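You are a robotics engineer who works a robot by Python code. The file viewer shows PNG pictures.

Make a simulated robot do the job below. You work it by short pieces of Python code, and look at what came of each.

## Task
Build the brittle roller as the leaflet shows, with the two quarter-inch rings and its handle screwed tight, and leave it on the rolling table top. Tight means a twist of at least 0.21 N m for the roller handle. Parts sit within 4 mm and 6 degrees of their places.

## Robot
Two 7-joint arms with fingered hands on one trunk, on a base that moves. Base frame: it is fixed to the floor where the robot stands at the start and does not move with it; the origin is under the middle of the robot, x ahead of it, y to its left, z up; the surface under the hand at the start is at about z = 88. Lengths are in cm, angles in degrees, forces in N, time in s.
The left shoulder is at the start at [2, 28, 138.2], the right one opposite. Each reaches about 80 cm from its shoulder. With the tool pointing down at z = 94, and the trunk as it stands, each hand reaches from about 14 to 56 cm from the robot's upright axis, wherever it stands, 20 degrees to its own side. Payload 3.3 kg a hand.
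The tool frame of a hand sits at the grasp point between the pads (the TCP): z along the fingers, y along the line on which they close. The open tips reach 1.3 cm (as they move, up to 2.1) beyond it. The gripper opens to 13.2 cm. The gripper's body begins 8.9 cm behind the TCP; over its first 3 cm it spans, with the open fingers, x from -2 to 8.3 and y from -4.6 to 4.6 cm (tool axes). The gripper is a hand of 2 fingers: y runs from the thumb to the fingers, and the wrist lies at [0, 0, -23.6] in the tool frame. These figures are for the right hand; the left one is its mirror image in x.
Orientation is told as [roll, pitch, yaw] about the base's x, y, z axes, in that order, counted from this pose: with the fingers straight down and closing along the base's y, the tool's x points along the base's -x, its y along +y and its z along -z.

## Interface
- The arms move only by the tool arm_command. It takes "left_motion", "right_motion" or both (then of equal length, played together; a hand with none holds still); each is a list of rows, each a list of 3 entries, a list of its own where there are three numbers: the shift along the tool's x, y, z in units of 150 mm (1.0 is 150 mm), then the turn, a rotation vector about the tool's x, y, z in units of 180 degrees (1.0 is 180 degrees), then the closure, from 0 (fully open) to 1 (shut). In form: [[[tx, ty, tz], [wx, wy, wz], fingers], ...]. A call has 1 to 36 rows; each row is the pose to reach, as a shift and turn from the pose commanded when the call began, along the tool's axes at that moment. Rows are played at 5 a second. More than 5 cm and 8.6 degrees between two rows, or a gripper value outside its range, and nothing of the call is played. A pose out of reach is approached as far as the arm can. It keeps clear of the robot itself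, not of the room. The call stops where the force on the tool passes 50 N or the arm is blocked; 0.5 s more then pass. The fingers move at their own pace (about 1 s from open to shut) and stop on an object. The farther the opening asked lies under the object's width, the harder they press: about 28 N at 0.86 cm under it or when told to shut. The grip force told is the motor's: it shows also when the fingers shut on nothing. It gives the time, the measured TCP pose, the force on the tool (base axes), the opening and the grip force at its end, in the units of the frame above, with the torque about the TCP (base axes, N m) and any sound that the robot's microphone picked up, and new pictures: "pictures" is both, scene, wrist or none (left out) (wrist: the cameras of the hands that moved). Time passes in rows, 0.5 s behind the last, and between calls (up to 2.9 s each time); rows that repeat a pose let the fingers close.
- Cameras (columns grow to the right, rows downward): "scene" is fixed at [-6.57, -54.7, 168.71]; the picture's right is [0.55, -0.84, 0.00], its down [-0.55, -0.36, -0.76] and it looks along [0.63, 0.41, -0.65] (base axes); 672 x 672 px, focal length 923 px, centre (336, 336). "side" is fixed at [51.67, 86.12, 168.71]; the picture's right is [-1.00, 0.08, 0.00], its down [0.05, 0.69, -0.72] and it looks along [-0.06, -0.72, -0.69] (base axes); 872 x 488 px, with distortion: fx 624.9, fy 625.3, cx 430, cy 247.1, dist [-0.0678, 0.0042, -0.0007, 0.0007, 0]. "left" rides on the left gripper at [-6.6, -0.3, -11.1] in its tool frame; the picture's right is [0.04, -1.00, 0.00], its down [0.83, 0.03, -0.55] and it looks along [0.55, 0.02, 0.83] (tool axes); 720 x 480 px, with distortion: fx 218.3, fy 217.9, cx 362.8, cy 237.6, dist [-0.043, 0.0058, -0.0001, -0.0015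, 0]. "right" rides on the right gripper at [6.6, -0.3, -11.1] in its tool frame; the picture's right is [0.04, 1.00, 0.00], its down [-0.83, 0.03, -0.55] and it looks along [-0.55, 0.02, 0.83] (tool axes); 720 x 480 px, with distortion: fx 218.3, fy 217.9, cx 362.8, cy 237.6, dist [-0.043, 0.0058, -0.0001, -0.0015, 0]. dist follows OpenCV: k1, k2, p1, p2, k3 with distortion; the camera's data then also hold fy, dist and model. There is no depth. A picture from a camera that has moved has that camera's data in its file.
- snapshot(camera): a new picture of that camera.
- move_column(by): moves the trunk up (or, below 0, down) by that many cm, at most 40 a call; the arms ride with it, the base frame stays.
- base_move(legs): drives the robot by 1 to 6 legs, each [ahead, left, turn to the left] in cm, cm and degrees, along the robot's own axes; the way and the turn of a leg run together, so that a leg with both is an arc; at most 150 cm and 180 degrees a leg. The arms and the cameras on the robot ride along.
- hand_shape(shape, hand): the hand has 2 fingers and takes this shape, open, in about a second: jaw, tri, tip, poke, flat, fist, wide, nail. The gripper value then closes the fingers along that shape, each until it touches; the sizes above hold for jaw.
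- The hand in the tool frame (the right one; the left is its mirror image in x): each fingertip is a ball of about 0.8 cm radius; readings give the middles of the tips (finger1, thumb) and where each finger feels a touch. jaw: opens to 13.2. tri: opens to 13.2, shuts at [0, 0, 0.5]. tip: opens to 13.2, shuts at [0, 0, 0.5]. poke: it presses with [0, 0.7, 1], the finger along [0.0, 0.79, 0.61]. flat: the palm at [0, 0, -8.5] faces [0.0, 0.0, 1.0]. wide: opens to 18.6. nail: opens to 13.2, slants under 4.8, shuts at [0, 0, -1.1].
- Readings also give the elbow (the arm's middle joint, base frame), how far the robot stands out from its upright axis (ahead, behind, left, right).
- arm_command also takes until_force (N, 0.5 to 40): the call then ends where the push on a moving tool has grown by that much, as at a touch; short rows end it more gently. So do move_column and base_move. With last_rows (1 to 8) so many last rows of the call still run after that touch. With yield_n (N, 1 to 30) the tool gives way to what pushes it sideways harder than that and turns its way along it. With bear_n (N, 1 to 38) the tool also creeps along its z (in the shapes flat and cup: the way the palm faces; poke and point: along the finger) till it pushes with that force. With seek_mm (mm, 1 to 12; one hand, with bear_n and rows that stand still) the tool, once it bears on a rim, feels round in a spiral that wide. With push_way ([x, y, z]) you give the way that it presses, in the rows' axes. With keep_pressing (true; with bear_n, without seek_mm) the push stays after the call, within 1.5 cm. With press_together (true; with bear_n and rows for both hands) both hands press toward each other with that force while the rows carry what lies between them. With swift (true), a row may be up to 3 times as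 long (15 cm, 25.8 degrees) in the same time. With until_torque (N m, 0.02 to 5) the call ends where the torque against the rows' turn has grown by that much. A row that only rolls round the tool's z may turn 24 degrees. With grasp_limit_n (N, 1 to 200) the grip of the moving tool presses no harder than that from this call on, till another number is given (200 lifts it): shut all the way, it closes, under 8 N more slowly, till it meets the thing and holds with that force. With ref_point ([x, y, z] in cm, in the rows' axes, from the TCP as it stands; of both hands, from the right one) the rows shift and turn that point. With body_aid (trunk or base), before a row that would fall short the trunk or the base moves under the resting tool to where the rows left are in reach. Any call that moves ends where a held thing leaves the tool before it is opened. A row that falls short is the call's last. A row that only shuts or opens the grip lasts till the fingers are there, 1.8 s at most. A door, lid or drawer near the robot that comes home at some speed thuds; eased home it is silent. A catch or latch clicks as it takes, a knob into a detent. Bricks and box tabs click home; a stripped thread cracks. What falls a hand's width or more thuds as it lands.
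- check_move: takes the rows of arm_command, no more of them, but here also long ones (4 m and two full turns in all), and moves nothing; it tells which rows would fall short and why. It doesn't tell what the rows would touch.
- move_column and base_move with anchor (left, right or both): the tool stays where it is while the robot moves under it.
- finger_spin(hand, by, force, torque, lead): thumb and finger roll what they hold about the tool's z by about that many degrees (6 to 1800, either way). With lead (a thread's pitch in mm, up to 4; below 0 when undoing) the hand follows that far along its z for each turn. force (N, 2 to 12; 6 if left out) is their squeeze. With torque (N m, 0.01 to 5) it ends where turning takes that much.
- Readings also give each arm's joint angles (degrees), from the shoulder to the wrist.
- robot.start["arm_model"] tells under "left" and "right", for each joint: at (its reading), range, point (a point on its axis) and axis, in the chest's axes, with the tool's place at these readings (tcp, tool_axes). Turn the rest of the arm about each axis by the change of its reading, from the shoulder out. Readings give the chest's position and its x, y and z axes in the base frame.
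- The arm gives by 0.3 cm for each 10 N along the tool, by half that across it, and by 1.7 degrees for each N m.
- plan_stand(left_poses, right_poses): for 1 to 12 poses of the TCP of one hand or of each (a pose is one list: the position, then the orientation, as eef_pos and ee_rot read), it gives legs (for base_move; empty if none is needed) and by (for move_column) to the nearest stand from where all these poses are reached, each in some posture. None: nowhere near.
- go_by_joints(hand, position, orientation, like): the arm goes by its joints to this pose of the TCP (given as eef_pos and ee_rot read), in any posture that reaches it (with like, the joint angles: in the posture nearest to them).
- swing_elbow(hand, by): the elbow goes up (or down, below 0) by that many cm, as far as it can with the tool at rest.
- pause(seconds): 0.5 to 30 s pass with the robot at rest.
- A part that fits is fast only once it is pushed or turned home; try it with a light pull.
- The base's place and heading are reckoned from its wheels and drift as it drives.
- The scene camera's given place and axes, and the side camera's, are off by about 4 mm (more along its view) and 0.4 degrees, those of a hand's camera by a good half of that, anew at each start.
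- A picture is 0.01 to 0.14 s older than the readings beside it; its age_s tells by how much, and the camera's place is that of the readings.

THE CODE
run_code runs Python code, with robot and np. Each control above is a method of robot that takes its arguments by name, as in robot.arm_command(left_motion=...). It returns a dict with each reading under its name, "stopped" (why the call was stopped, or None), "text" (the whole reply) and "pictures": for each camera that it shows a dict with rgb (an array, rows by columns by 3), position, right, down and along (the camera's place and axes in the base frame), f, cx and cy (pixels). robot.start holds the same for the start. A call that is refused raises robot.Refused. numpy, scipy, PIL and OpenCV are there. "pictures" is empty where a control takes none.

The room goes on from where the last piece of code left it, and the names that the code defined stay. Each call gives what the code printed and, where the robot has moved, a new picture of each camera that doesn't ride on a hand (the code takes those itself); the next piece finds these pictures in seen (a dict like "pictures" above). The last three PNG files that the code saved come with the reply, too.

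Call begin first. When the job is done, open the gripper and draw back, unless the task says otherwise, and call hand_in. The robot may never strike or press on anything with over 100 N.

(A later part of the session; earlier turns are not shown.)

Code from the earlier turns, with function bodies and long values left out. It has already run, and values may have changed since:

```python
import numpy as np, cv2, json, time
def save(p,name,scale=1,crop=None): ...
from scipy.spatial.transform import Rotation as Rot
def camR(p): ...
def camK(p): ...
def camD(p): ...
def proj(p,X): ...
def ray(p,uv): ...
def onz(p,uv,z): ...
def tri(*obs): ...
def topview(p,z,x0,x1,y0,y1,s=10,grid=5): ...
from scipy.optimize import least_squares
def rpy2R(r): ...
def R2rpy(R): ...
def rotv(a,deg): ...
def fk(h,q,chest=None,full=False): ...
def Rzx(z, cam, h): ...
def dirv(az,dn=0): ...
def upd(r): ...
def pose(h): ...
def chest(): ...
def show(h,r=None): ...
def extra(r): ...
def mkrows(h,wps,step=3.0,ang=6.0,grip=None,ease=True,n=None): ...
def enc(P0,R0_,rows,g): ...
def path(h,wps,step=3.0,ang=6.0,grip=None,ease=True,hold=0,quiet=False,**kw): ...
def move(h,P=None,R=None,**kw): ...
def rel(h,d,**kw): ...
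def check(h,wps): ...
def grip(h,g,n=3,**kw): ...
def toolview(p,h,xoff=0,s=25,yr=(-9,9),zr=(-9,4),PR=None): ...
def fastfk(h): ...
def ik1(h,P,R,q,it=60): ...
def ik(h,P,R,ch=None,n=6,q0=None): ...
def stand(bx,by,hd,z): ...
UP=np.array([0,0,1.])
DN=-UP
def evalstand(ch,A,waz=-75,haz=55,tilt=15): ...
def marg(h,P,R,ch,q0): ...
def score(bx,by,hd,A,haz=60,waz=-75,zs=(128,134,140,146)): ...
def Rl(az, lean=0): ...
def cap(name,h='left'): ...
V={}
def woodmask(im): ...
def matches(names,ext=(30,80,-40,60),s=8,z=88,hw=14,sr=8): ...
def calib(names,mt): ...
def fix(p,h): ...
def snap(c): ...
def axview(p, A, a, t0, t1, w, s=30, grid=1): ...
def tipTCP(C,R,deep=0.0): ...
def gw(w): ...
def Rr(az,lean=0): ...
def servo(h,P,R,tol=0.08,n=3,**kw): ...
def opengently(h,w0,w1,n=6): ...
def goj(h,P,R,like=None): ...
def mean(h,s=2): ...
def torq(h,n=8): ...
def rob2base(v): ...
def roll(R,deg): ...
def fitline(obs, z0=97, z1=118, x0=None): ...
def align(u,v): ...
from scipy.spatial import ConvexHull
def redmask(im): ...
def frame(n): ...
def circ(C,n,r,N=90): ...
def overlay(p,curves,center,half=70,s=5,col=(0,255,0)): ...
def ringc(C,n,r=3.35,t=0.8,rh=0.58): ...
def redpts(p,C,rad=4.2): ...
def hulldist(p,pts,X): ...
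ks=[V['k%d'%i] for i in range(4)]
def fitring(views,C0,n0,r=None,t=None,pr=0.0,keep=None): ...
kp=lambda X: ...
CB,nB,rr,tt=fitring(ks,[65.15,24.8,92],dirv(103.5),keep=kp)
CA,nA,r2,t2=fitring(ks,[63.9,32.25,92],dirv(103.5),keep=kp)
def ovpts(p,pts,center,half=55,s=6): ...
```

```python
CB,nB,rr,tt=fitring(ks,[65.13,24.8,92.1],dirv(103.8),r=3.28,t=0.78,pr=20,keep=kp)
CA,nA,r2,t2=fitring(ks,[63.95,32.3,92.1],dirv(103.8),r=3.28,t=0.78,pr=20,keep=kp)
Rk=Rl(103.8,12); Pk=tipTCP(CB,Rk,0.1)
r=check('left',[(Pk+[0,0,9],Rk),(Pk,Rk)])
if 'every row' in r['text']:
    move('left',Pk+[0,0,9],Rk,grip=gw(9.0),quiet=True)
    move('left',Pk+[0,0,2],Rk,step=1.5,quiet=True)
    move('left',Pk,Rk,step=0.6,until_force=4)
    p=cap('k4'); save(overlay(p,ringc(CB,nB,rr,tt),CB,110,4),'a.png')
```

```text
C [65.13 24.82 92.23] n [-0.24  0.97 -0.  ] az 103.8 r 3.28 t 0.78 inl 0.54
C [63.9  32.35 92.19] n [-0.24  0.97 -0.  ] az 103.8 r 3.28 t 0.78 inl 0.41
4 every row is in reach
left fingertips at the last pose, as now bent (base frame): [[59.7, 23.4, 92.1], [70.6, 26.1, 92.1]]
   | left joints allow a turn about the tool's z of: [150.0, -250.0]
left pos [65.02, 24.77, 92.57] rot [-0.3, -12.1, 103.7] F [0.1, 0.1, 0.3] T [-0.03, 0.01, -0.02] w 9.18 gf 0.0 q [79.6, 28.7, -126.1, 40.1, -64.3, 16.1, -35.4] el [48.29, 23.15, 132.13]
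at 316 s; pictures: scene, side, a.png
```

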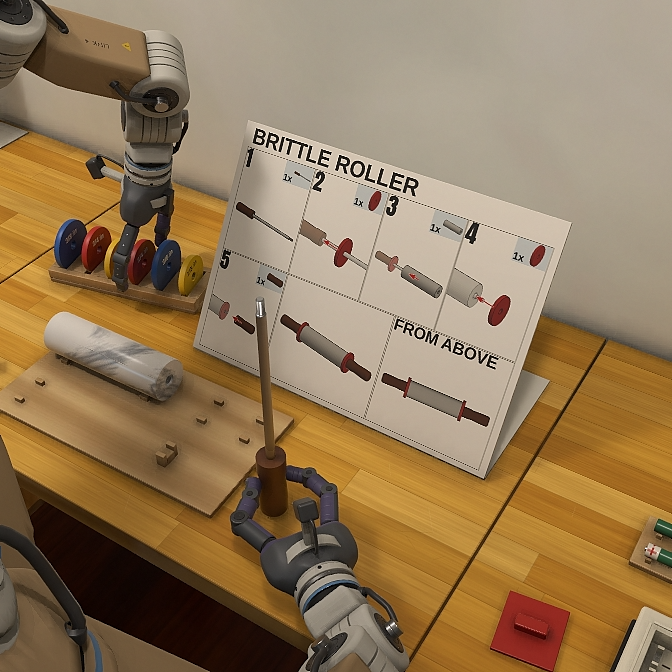

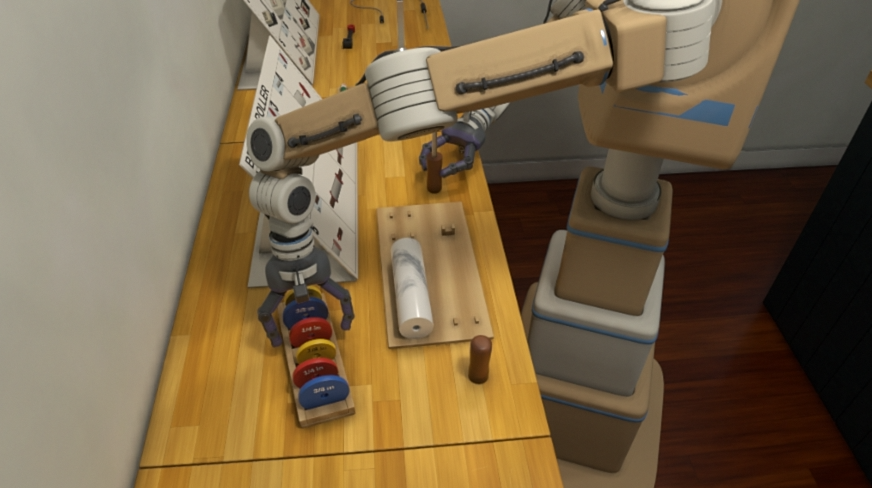

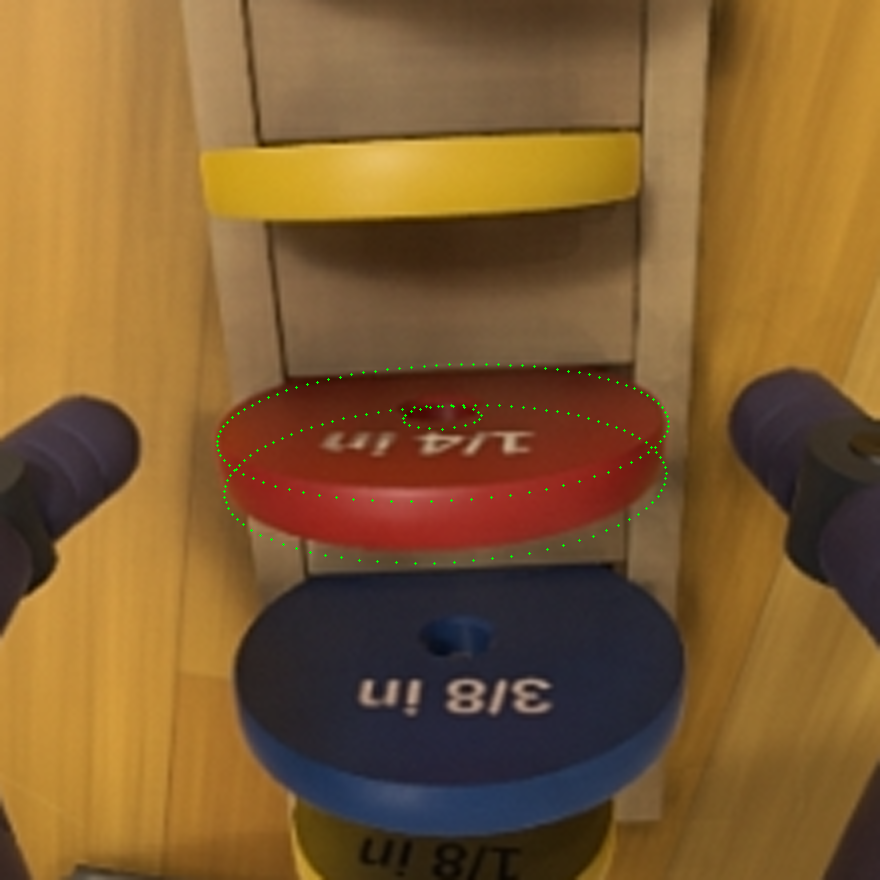

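```python
rel('left',[0.05,0.02,-0.05],quiet=True)
grip('left',gw(7.2),2); grip('left',1.0,4,grasp_limit_n=14)
p=cap('k5'); ims=[overlay(p,[],CB,110,3)]
P0_,R0_=pose('left')
r=rel('left',[0,0,3],step=0.5,until_force=5)
p=cap('k6'); ims.append(overlay(p,[],CB+[0,0,3],110,3))
save(np.hstack(ims),'a.png')
```

```text
| left joints allow a turn about the tool's z of: [150.0, -250.0]
left pos [65.01, 24.73, 92.56] rot [-0.2, -12.1, 103.6] F [-0.7, -0.1, -0.1] T [0.04, 0.01, 0.0] w 7.09 gf 0.2 q [79.6, 28.7, -126.1, 40.0, -64.3, 16.2, -35.4] el [48.29, 23.15, 132.13] 
   tips [[-0.03, 4.28, 0.49], [0.03, -4.4, 0.53]]
   | left joints allow a turn about the tool's z of: [150.0, -250.0]
left pos [65.02, 24.74, 92.56] rot [-0.3, -12.1, 103.6] F [1.2, 0.1, -0.3] T [0.02, 0.01, 0.01] w 5.99 gf 14.0 q [79.6, 28.7, -126.1, 40.1, -64.3, 16.2, -35.4] el [48.29, 23.15, 132.13] 
   tips [[0.04, 3.71, 0.54], [-0.01, -3.91, 0.41]]
   | left joints allow a turn about the tool's z of: [150.0, -240.0]
left pos [65.16, 24.74, 95.6] rot [-0.3, -12.1, 103.6] F [0.3, 0.1, -0.4] T [-0.02, -0.03, 0.01] w 5.99 gf 13.7 q [84.5, 32.4, -124.1, 47.5, -68.1, 13.2, -34.4] el [48.41, 24.82, 134.57]
at 321 s; pictures: scene, side, a.png
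```

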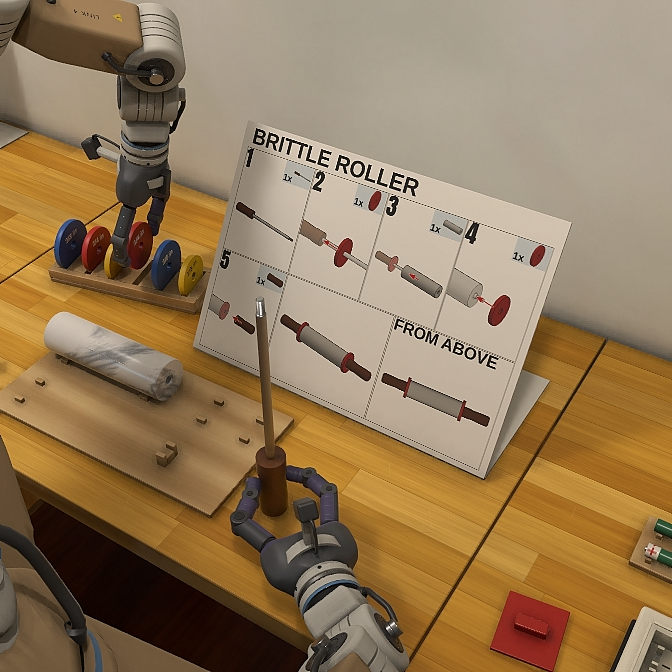

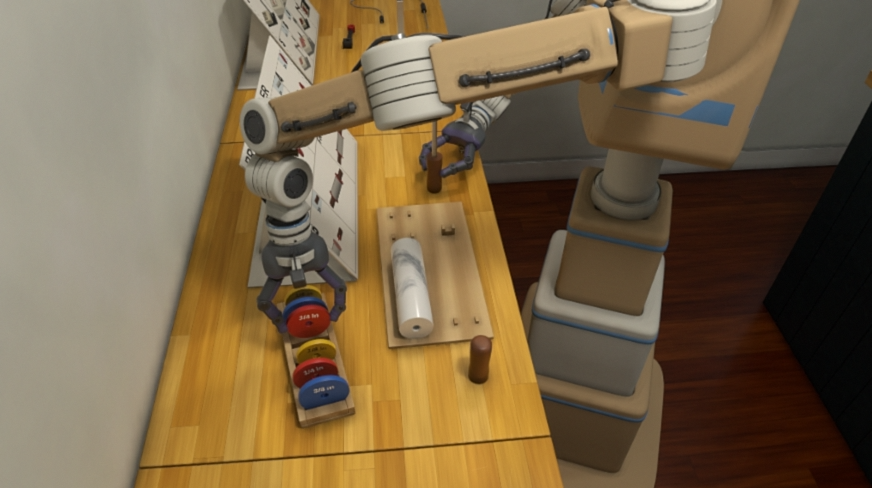

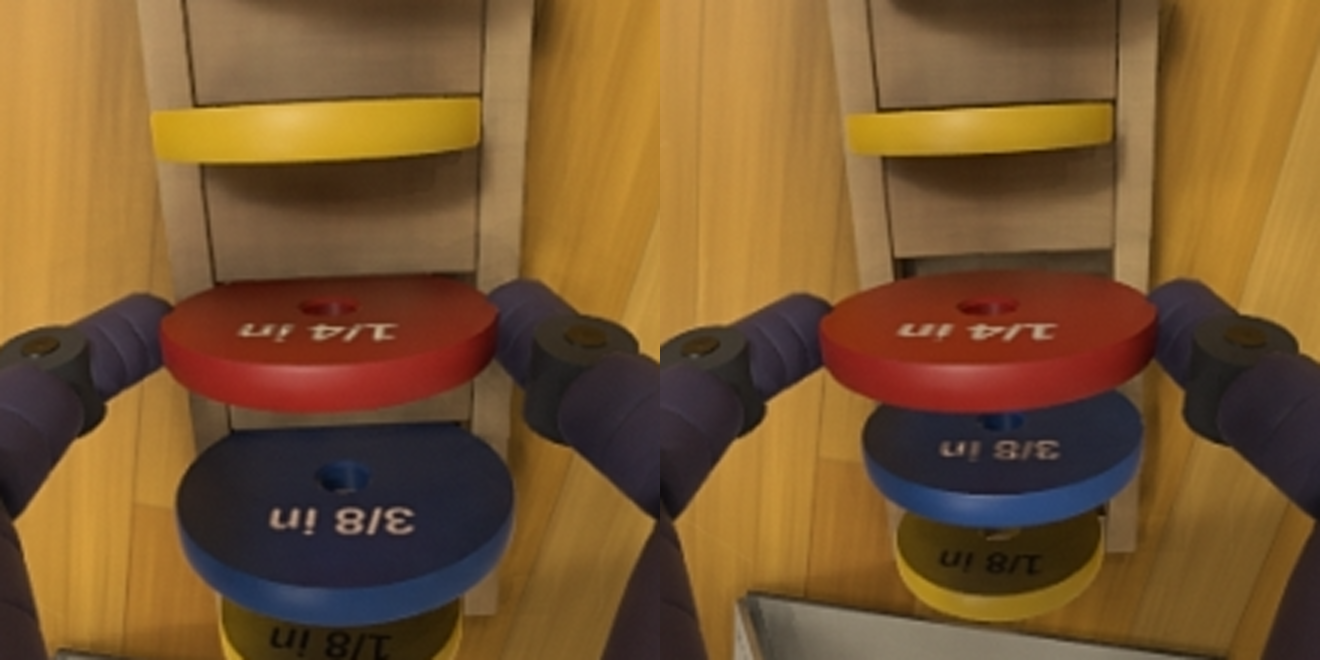

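```python
RW=lambda az,t=12: Rzx(dirv(az,t),DN,'left')
wps=[(Pk+[0,0,12],Rk),([54,16,113],RW(-85,55)),([44,-3,121],RW(-95))]
r=check('left',wps+[([43,-13.5,120],RW(-90)),([43,-13.5,108],RW(-80)),([43,-13.5,97],RW(-70))])
for w in wps: move('left',*w,quiet=True)
show('left'); p=cap('m0'); save(p,'a.png',4,(230,120,490,330))
Cr,nr_,rr,tt=fitring([p],p['P']+p['R'][:,2]*0.4,UP,r=3.25,t=0.78)
print('in hand',p['R'].T@(Cr-p['P']),p['R'].T@nr_)
save(overlay(p,ringc(Cr,nr_,rr,tt),Cr,80,6),'b.png')
```

```text
15 every row is in reach
left fingertips at the last pose, as now bent (base frame): [[39.8, -15.3, 96.9], [46.9, -12.6, 96.9]]
left pos [44.07, -3.01, 121.13] rot [0.6, 77.7, 86.0] F [0.0, 0.6, 0.0] T [0.04, -0.04, 0.0] w 5.96 gf 13.6 q [85.5, 76.3, -114.8, 130.4, 3.0, 15.8, -24.4] el [38.65, 44.14, 136.55] 
C [ 44.07  -3.56 120.99] n [-0.    0.03  1.  ] az 91.3 r 3.25 t 0.78 inl 0.7
in hand [-0.02 -0.04  0.56] [ 0.97  0.01 -0.25]
at 329 s; pictures: scene, side, a.png, b.png
```

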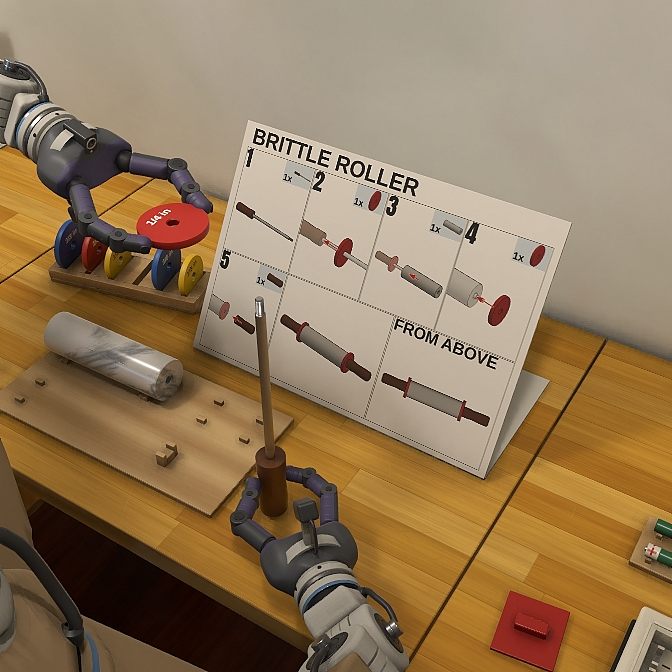

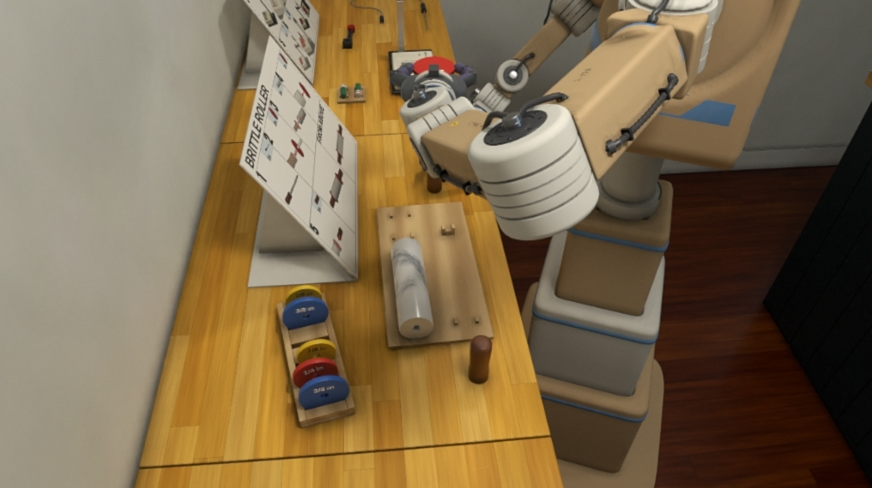

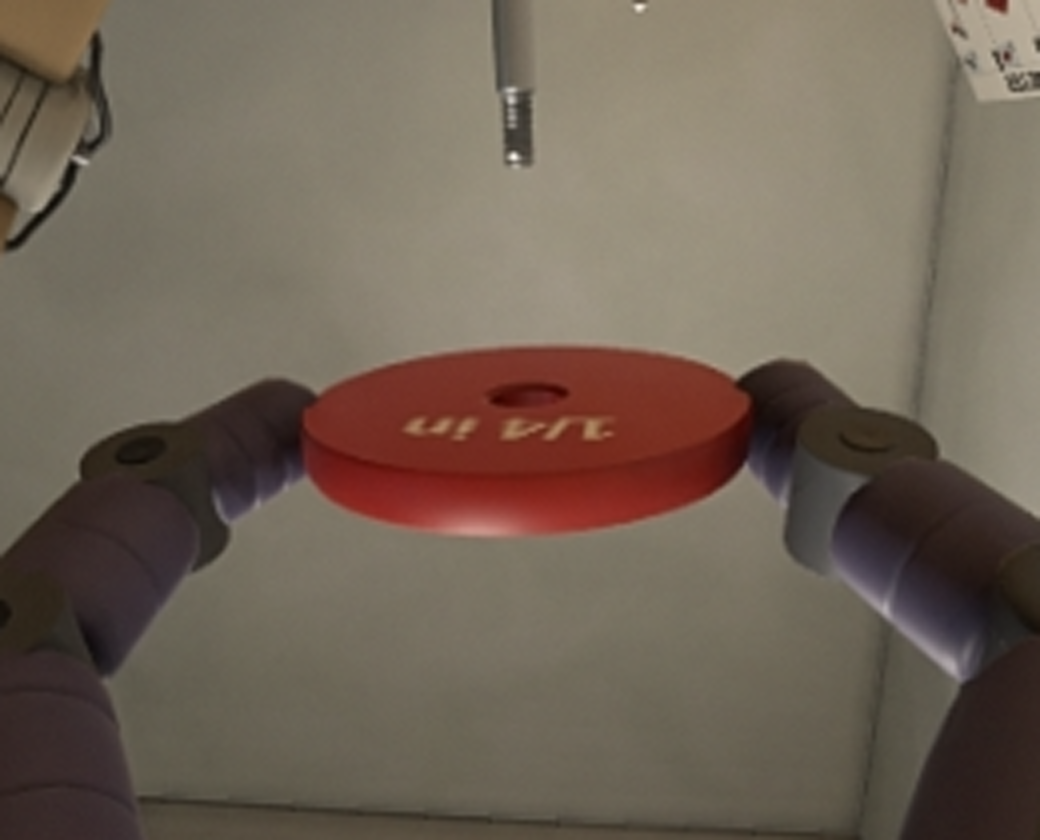

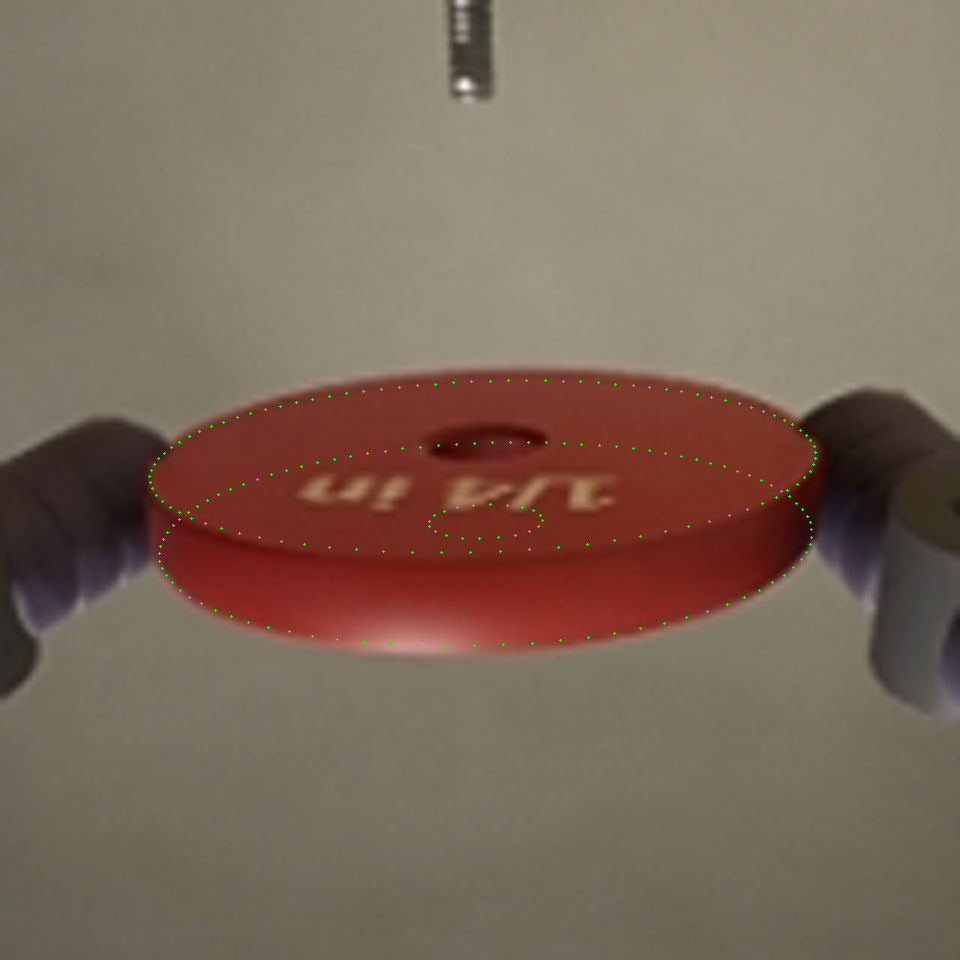

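```python
def redmask(im):
    f=im.astype(float); return ((f[...,0]-f[...,1])/(f.sum(-1)+10)>0.19)
Cr,nr_,rr,tt=fitring([p],p['P']+p['R'][:,2]*0.4,UP,r=3.28,t=0.8)
cin=p['R'].T@(Cr-p['P']); nin=p['R'].T@nr_; print('in hand',cin,nin)
S=np.array([43.05,-14.0,117.5])
Rw=RW(-92,12.5)
move('left',S+[0,0,3.4]-Rw@cin,Rw,step=2)
def look(S,t0=-5,t1=5,w=3.8,s=90,name='a.png',cams=('left','scene')):
    ims=[]
    for c in cams:
        p=cap('last_'+c,c) if c in('left','right') else snap(c); V['last_'+c]=p
        im,b,d=axview(p,S,UP,t0,t1,w,s,0); im=np.ascontiguousarray(np.rot90(im)); ov=im.copy(); n=im.shape[1]
        for k in np.arange(-3,3.01,0.5):
            u=int(round((w-k)*s)); cv2.line(ov,(u,0),(u,im.shape[0]),(0,255,0) if k==0 else (0,255,255),1); cv2.putText(im,'%g'%k,(u+2,11),0,0.4,(255,255,255),1)
        for t in range(int(t0),int(t1)+1):
            v=int(round((t1-t)*s)); cv2.line(ov,(0,v),(25,v),(0,255,255),1); cv2.putText(im,'%g'%t,(27,v+4),0,0.4,(255,255,255),1)
        ims.append(cv2.addWeighted(im,0.65,ov,0.35,0)); print(c,'b',b,'u0',w*s)
    save(np.hstack(ims),name)
look(S,-4,6.5)
```

```text
C [ 44.06  -3.62 120.98] n [0.   0.02 1.  ] az 84.0 r 3.28 t 0.80 inl 0.76
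in hand [-0.01 -0.04  0.63] [ 0.97  0.   -0.23]
   | left joints allow a turn about the tool's z of: [150.0, -190.0]
left pos [42.99, -13.48, 121.05] rot [0.1, 77.6, 87.9] F [-0.6, -0.3, 0.3] T [0.01, 0.0, 0.0] w 5.96 gf 13.7 q [84.0, 53.7, -113.3, 128.7, 9.5, -6.1, -19.4] el [45.99, 34.86, 134.71] 
left b [ 1.   -0.07  0.  ] u0 342.0
scene b [-0.63  0.77  0.  ] u0 342.0
at 331 s; pictures: scene, side, a.png
```

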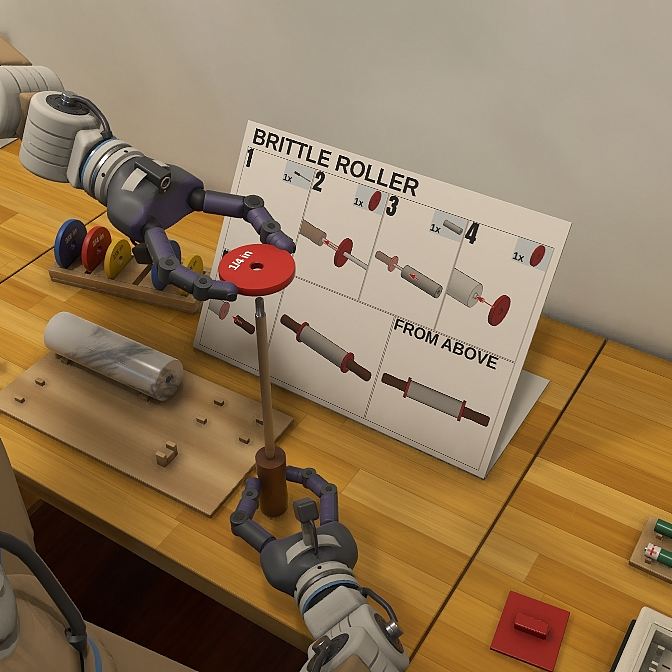

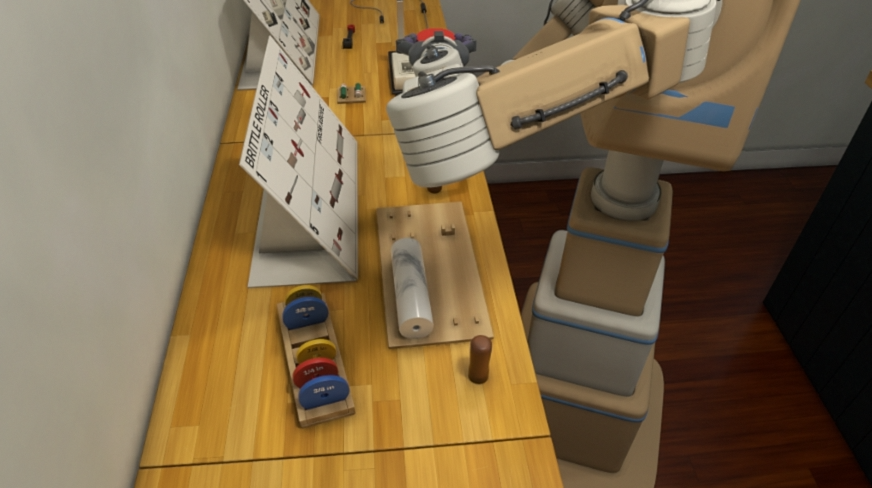

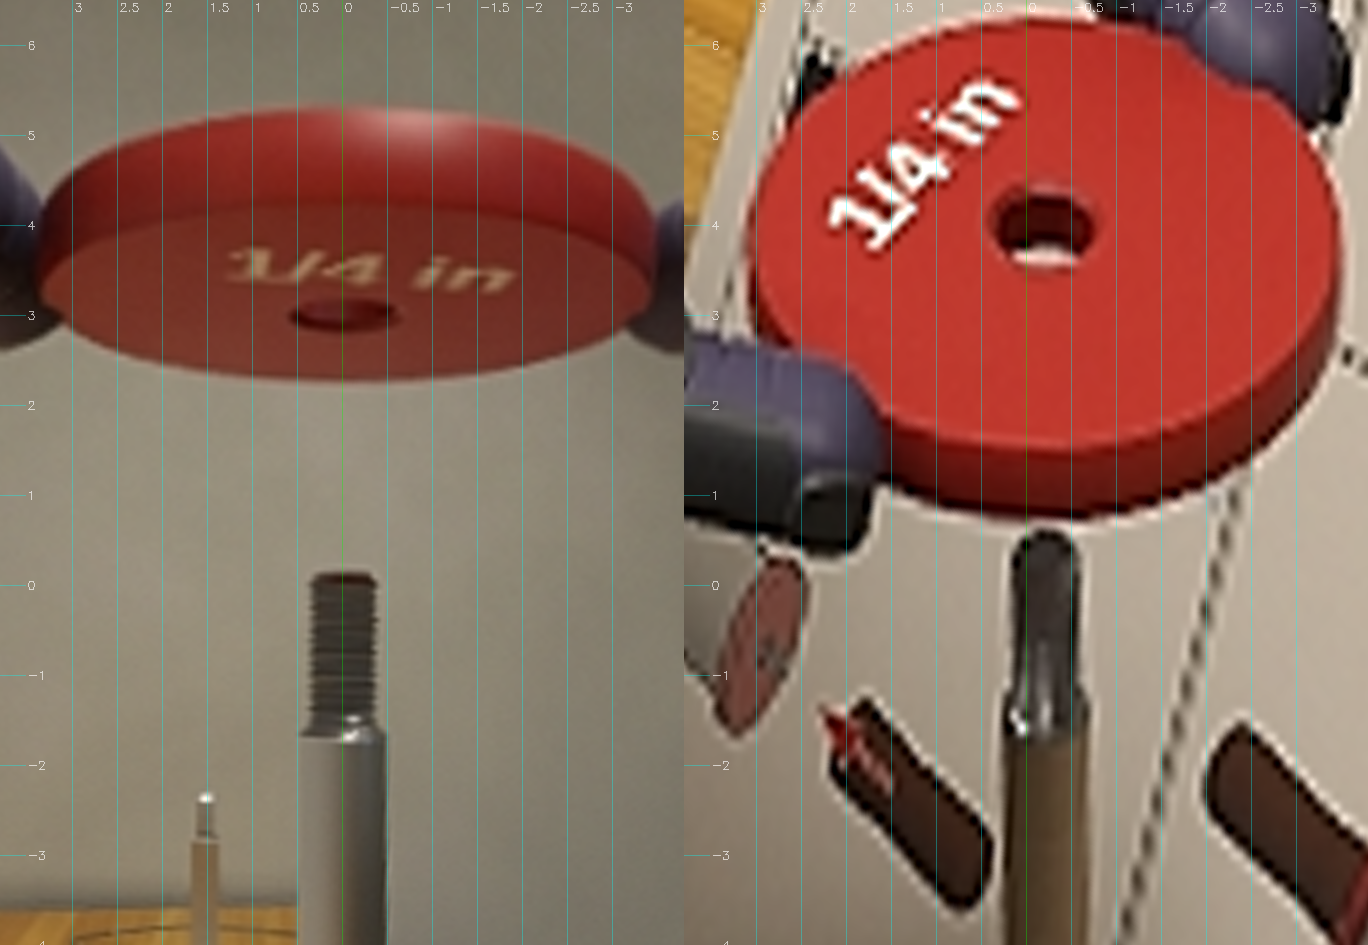

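```python
Pw=pose('left')[0].copy(); Rw=pose('left')[1].copy()
r=rel('left',[0,0,-2.2],step=0.8,quiet=True)
look(S,-4,4,name='a.png')
r=rel('left',[0,0,-4.2],step=0.2,until_force=2.5,ease=False)
look(S,-7,2,name='b.png'); show('right')
```

```text
left b [ 1.   -0.07  0.  ] u0 342.0
scene b [-0.63  0.77  0.  ] u0 342.0
   | left joints allow a turn about the tool's z of: [150.0, -200.0]
left pos [42.91, -13.51, 114.59] rot [0.1, 77.6, 87.8] F [1.2, 0.2, 0.3] T [-0.03, 0.03, 0.02] w 5.96 gf 14.7 q [73.5, 50.3, -116.1, 120.8, 16.8, -1.8, -28.7] el [45.69, 34.08, 131.48] 
left b [ 1.   -0.06  0.  ] u0 342.0
scene b [-0.63  0.77  0.  ] u0 342.0
right pos [42.7, -14.4, 93.11] rot [-0.3, 82.9, -125.3] F [0.7, 0.1, 4.3] T [0.03, -0.04, 0.02] w 2.74 gf 28.3 q [30.8, 17.0, -78.8, 55.2, -5.2, 39.1, 119.8] el [10.35, -41.18, 113.88]
at 337 s; pictures: scene, side, a.png, b.png
```

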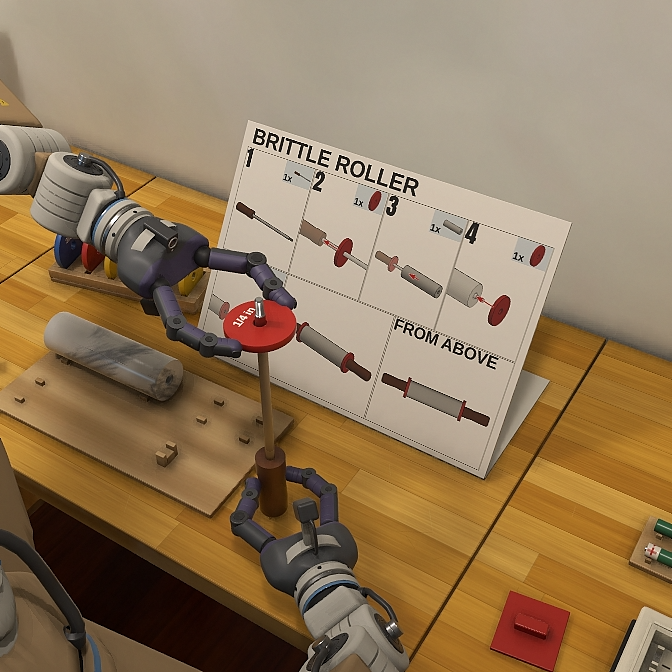

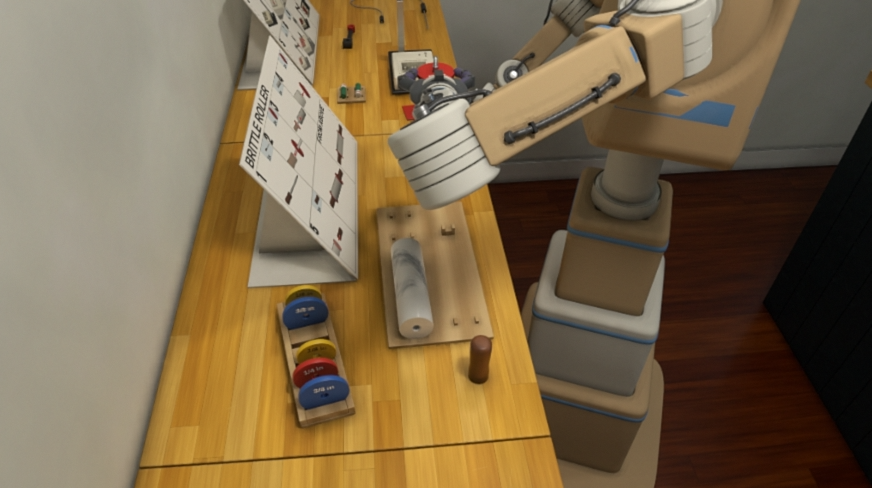

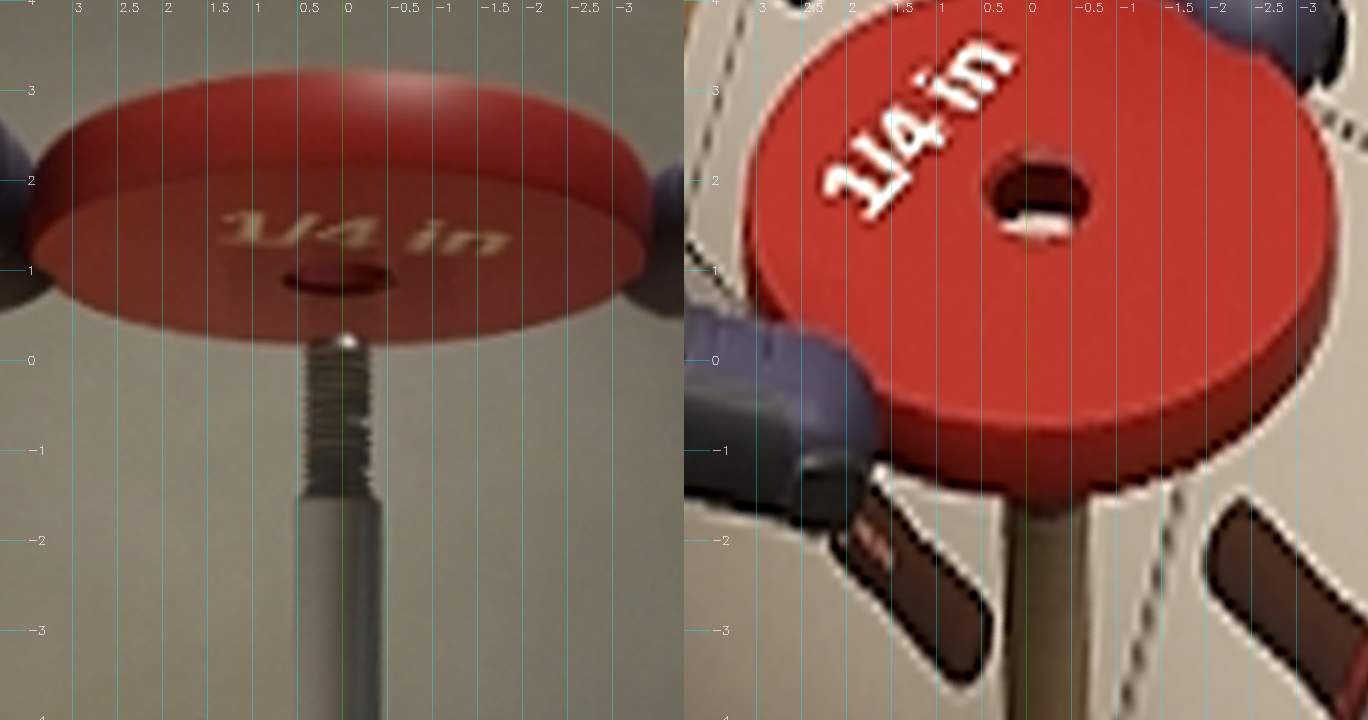

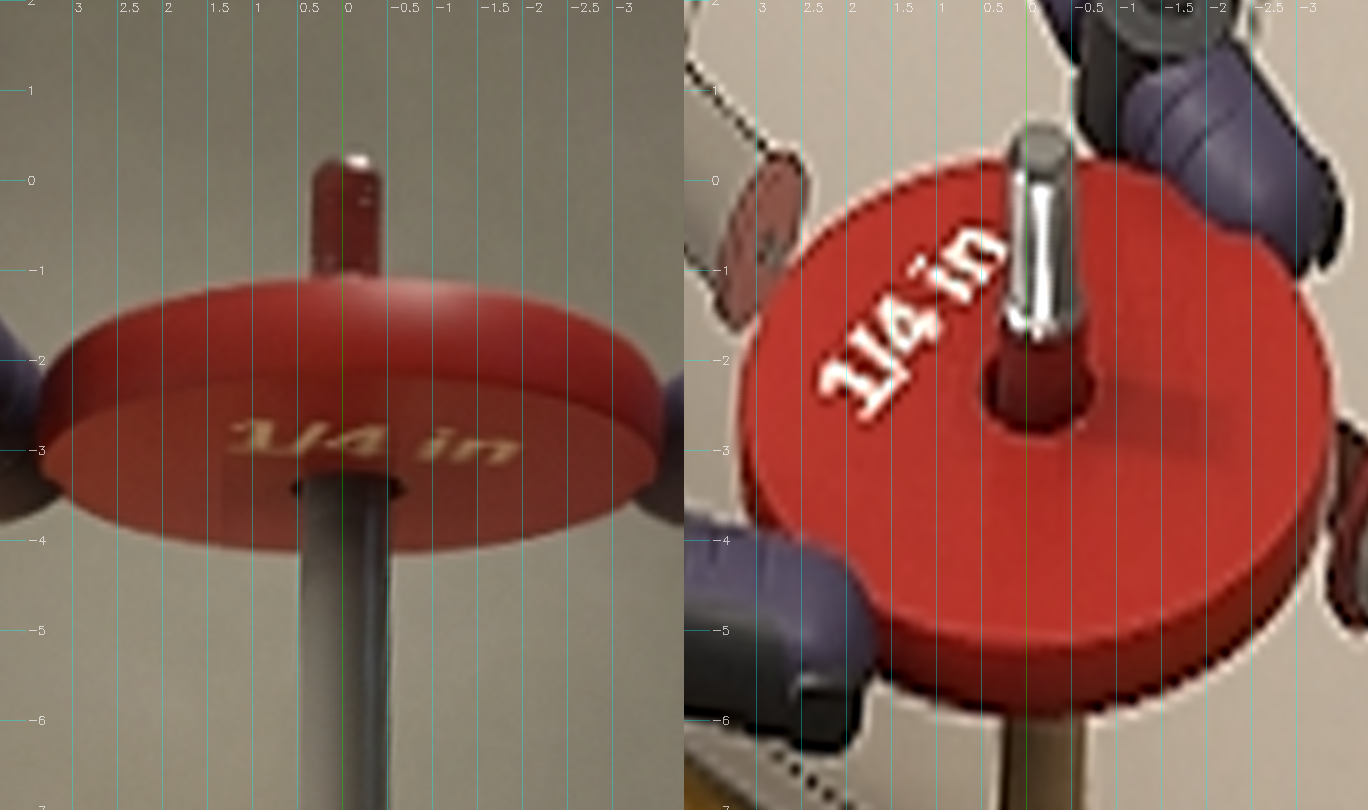

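```python
cin=np.array([0,-0.04,0.6])
Ax=np.array([43.0,-14.05,0])
print(pose('left')[0]+pose('left')[1]@cin)
def onaxis(z,R,c=None): return Ax+[0,0,z]-R@(cin if c is None else c)
w1=(onaxis(106,RW(-82,12.5)),RW(-82,12.5)); w2=(onaxis(100.5,RW(-72,12.5)),RW(-72,12.5))
r=check('left',[w1,w2,(onaxis(96.6,RW(-72,12.5)),RW(-72,12.5))])
r=path('left',[w1,w2],step=0.8,ang=2,until_force=4,ease=False)
show('right'); look(Ax+[0,0,96.45],-4,7,name='a.png',cams=('left','right'))
```

```text
[ 42.93 -14.1  114.46]
4 every row is in reach
left fingertips at the last pose, as now bent (base frame): [[39.5, -15.1, 96.7], [46.7, -12.6, 96.7]]
   | left joints allow a turn about the tool's z of: [130.0, -230.0]
left pos [42.77, -13.5, 100.65] rot [0.1, 77.6, 108.2] F [1.0, -0.9, -0.2] T [0.04, 0.02, -0.01] w 5.94 gf 14.1 q [42.4, 35.7, -115.9, 102.5, 46.1, -11.2, -46.4] el [40.11, 29.63, 119.23] 
right pos [42.69, -14.42, 93.1] rot [-0.6, 83.0, -125.7] F [0.4, 0.4, 4.4] T [0.0, -0.03, 0.0] w 2.74 gf 28.0 q [30.8, 16.7, -78.8, 54.4, -5.2, 39.6, 119.8] el [10.17, -40.88, 114.01] 
left b [ 0.96  0.28 -0.  ] u0 342.0
right b [-0.81  0.59  0.  ] u0 342.0
at 343 s; pictures: scene, side, a.png
```

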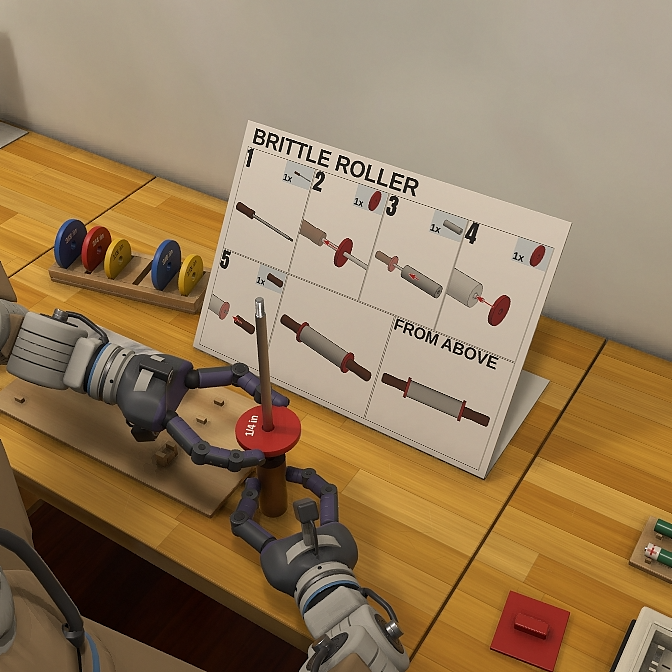

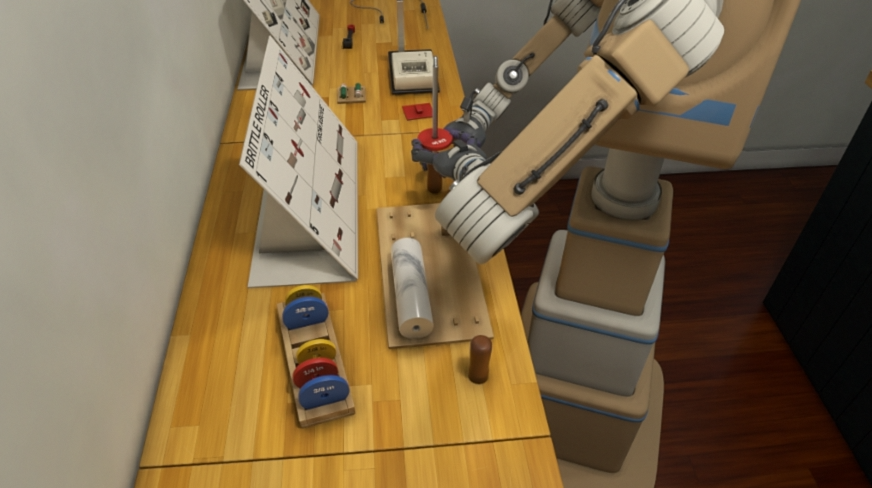

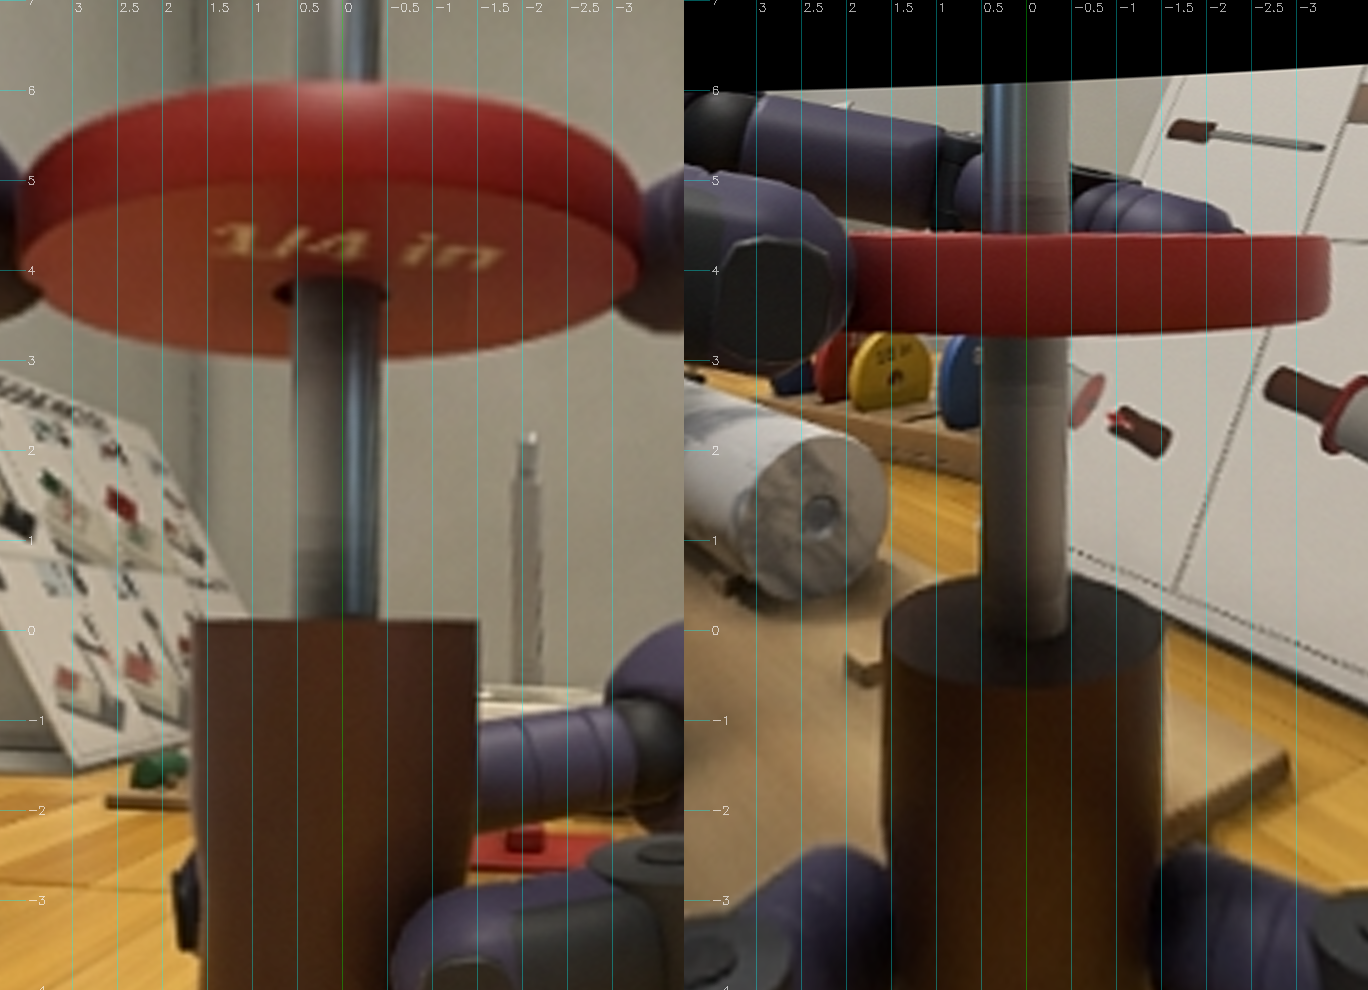

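```python
r=rel('left',[-0.03,-0.02,-2.8],step=0.5,until_force=4,ease=False)
r=rel('left',[0,0,-1.4],step=0.1,until_force=4,ease=False)
mean('left',1); show('right'); look(Ax+[0,0,96.45],-4,4,name='a.png',cams=('left','right'))
```

```text
| left joints allow a turn about the tool's z of: [140.0, -270.0]
left pos [42.83, -13.42, 97.76] rot [0.1, 77.6, 108.4] F [-0.7, -0.7, -0.4] T [-0.01, -0.02, -0.03] w 5.94 gf 14.5 q [39.1, 33.0, -115.1, 94.7, 46.7, -7.3, -44.3] el [39.15, 28.66, 117.86] 
   | left joints allow a turn about the tool's z of: [140.0, -270.0]
   | stopped in row 13 (left hand): the force on the tool changed by as much as was asked; the commanded pose now lies on the row's line, as far along as the tool got
left pos [42.87, -13.43, 97.01] rot [0.1, 77.6, 108.4] F [-0.9, -0.1, 0.9] T [-0.01, 0.01, -0.01] w 5.93 gf 14.7 q [38.2, 32.4, -114.8, 92.6, 46.7, -6.2, -43.7] el [38.86, 28.55, 117.34] STOPPED: stopped in row 13 (left hand): the force on the tool changed by as much as was asked; the commanded pose now lies on the row's line, as far along as the tool got
mean F [-0.56  0.1   0.41] T [-0.01  0.   -0.01] w 5.93 gf 14.4
right pos [42.69, -14.4, 93.13] rot [-0.6, 82.8, -125.7] F [1.3, -0.3, -0.5] T [-0.03, -0.02, 0.0] w 2.75 gf 28.0 q [30.8, 16.9, -78.8, 54.9, -5.2, 39.1, 119.8] el [10.08, -41.2, 113.94] 
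left b [ 0.96  0.27 -0.  ] u0 342.0
right b [-0.81  0.59  0.  ] u0 342.0
at 349 s; pictures: scene, side, a.png
```

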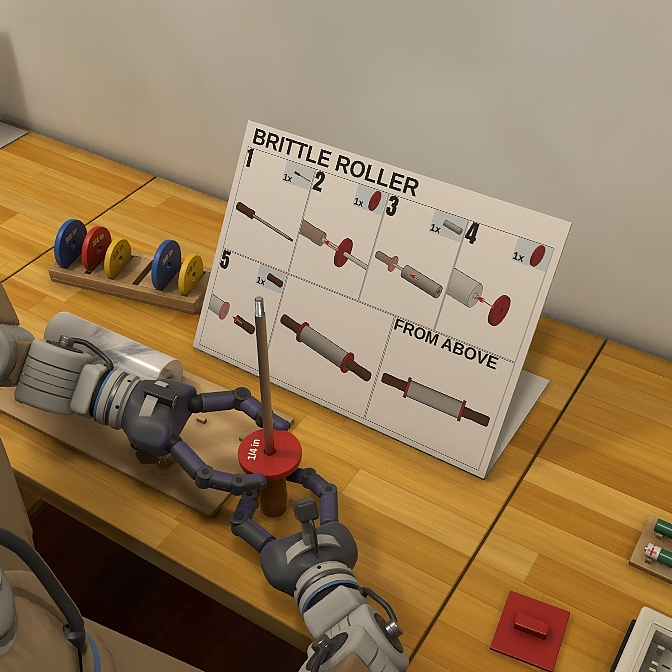

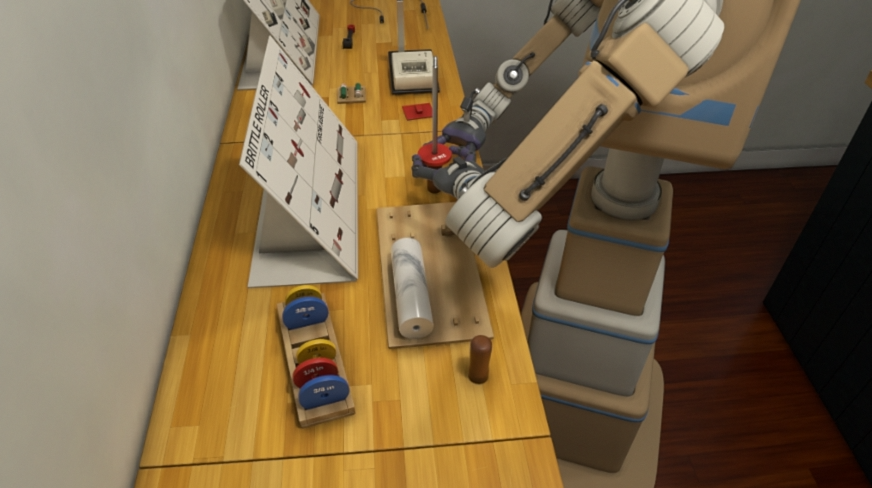

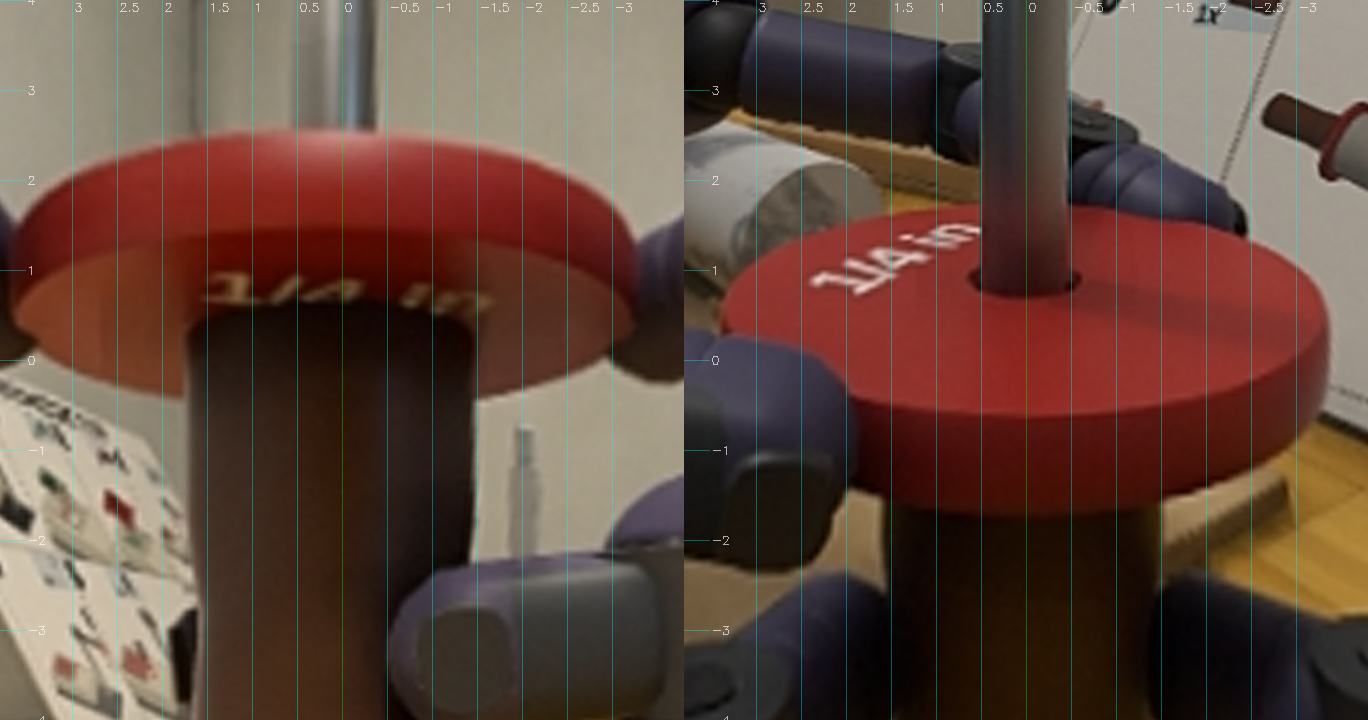

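```python
opengently('left',5.6,8.4,6)
rel('left',[0,0,4],step=1,quiet=True)
move('left',[41,-3,108],RW(-78,15),quiet=True)
move('left',[47,12,107],RW(-86,60),quiet=True)
move('left',[49.2,15.4,101],Rl(92.8,0),grip=gw(8.6)); cap('n0')
move('left',[46,15,101],Rl(150,0),quiet=True); cap('n1')
move('left',[51,15,101],Rl(40,0),quiet=True); cap('n2')
mean('right',1)
BC=np.array([49.19,15.4,91.45]); ba=dirv(-87.2)
ims=[]
for n in('n0','n1','n2'):
    im,b,d=axview(V[n],BC,ba,-13,13,3.5,55); ims.append(im); print(b,V[n]['position'])
save(np.vstack(ims),'a.png')
```

```text
| left joints allow a turn about the tool's z of: [140.0, -270.0]
left pos [42.88, -13.42, 97.01] rot [0.1, 77.6, 108.4] F [-0.3, 0.1, 0.2] T [-0.02, 0.02, 0.01] w 8.2 gf 0.1 q [38.2, 32.4, -114.8, 92.7, 46.8, -6.2, -43.8] el [38.85, 28.65, 117.43] 
   | left joints allow a turn about the tool's z of: [170.0, -170.0]
left pos [49.13, 15.48, 100.98] rot [-0.1, -0.4, 92.9] F [-0.3, 1.4, -0.2] T [0.0, -0.01, -0.02] w 8.57 gf 0.1 q [95.4, 51.0, -116.5, 117.3, -68.8, -7.4, -0.4] el [46.29, 33.68, 139.26] 
mean F [-0.53 -0.09  0.62] T [ 0.03  0.01 -0.02] w 2.76 gf 28.0
[ 1.    0.05 -0.02] [ 49.25  22.1  112.09]
[0.92 0.05 0.38] [ 40.58  18.71 112.12]
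[ 0.94  0.05 -0.34] [ 56.4   19.07 111.93]
at 369 s; pictures: scene, side, a.png
```

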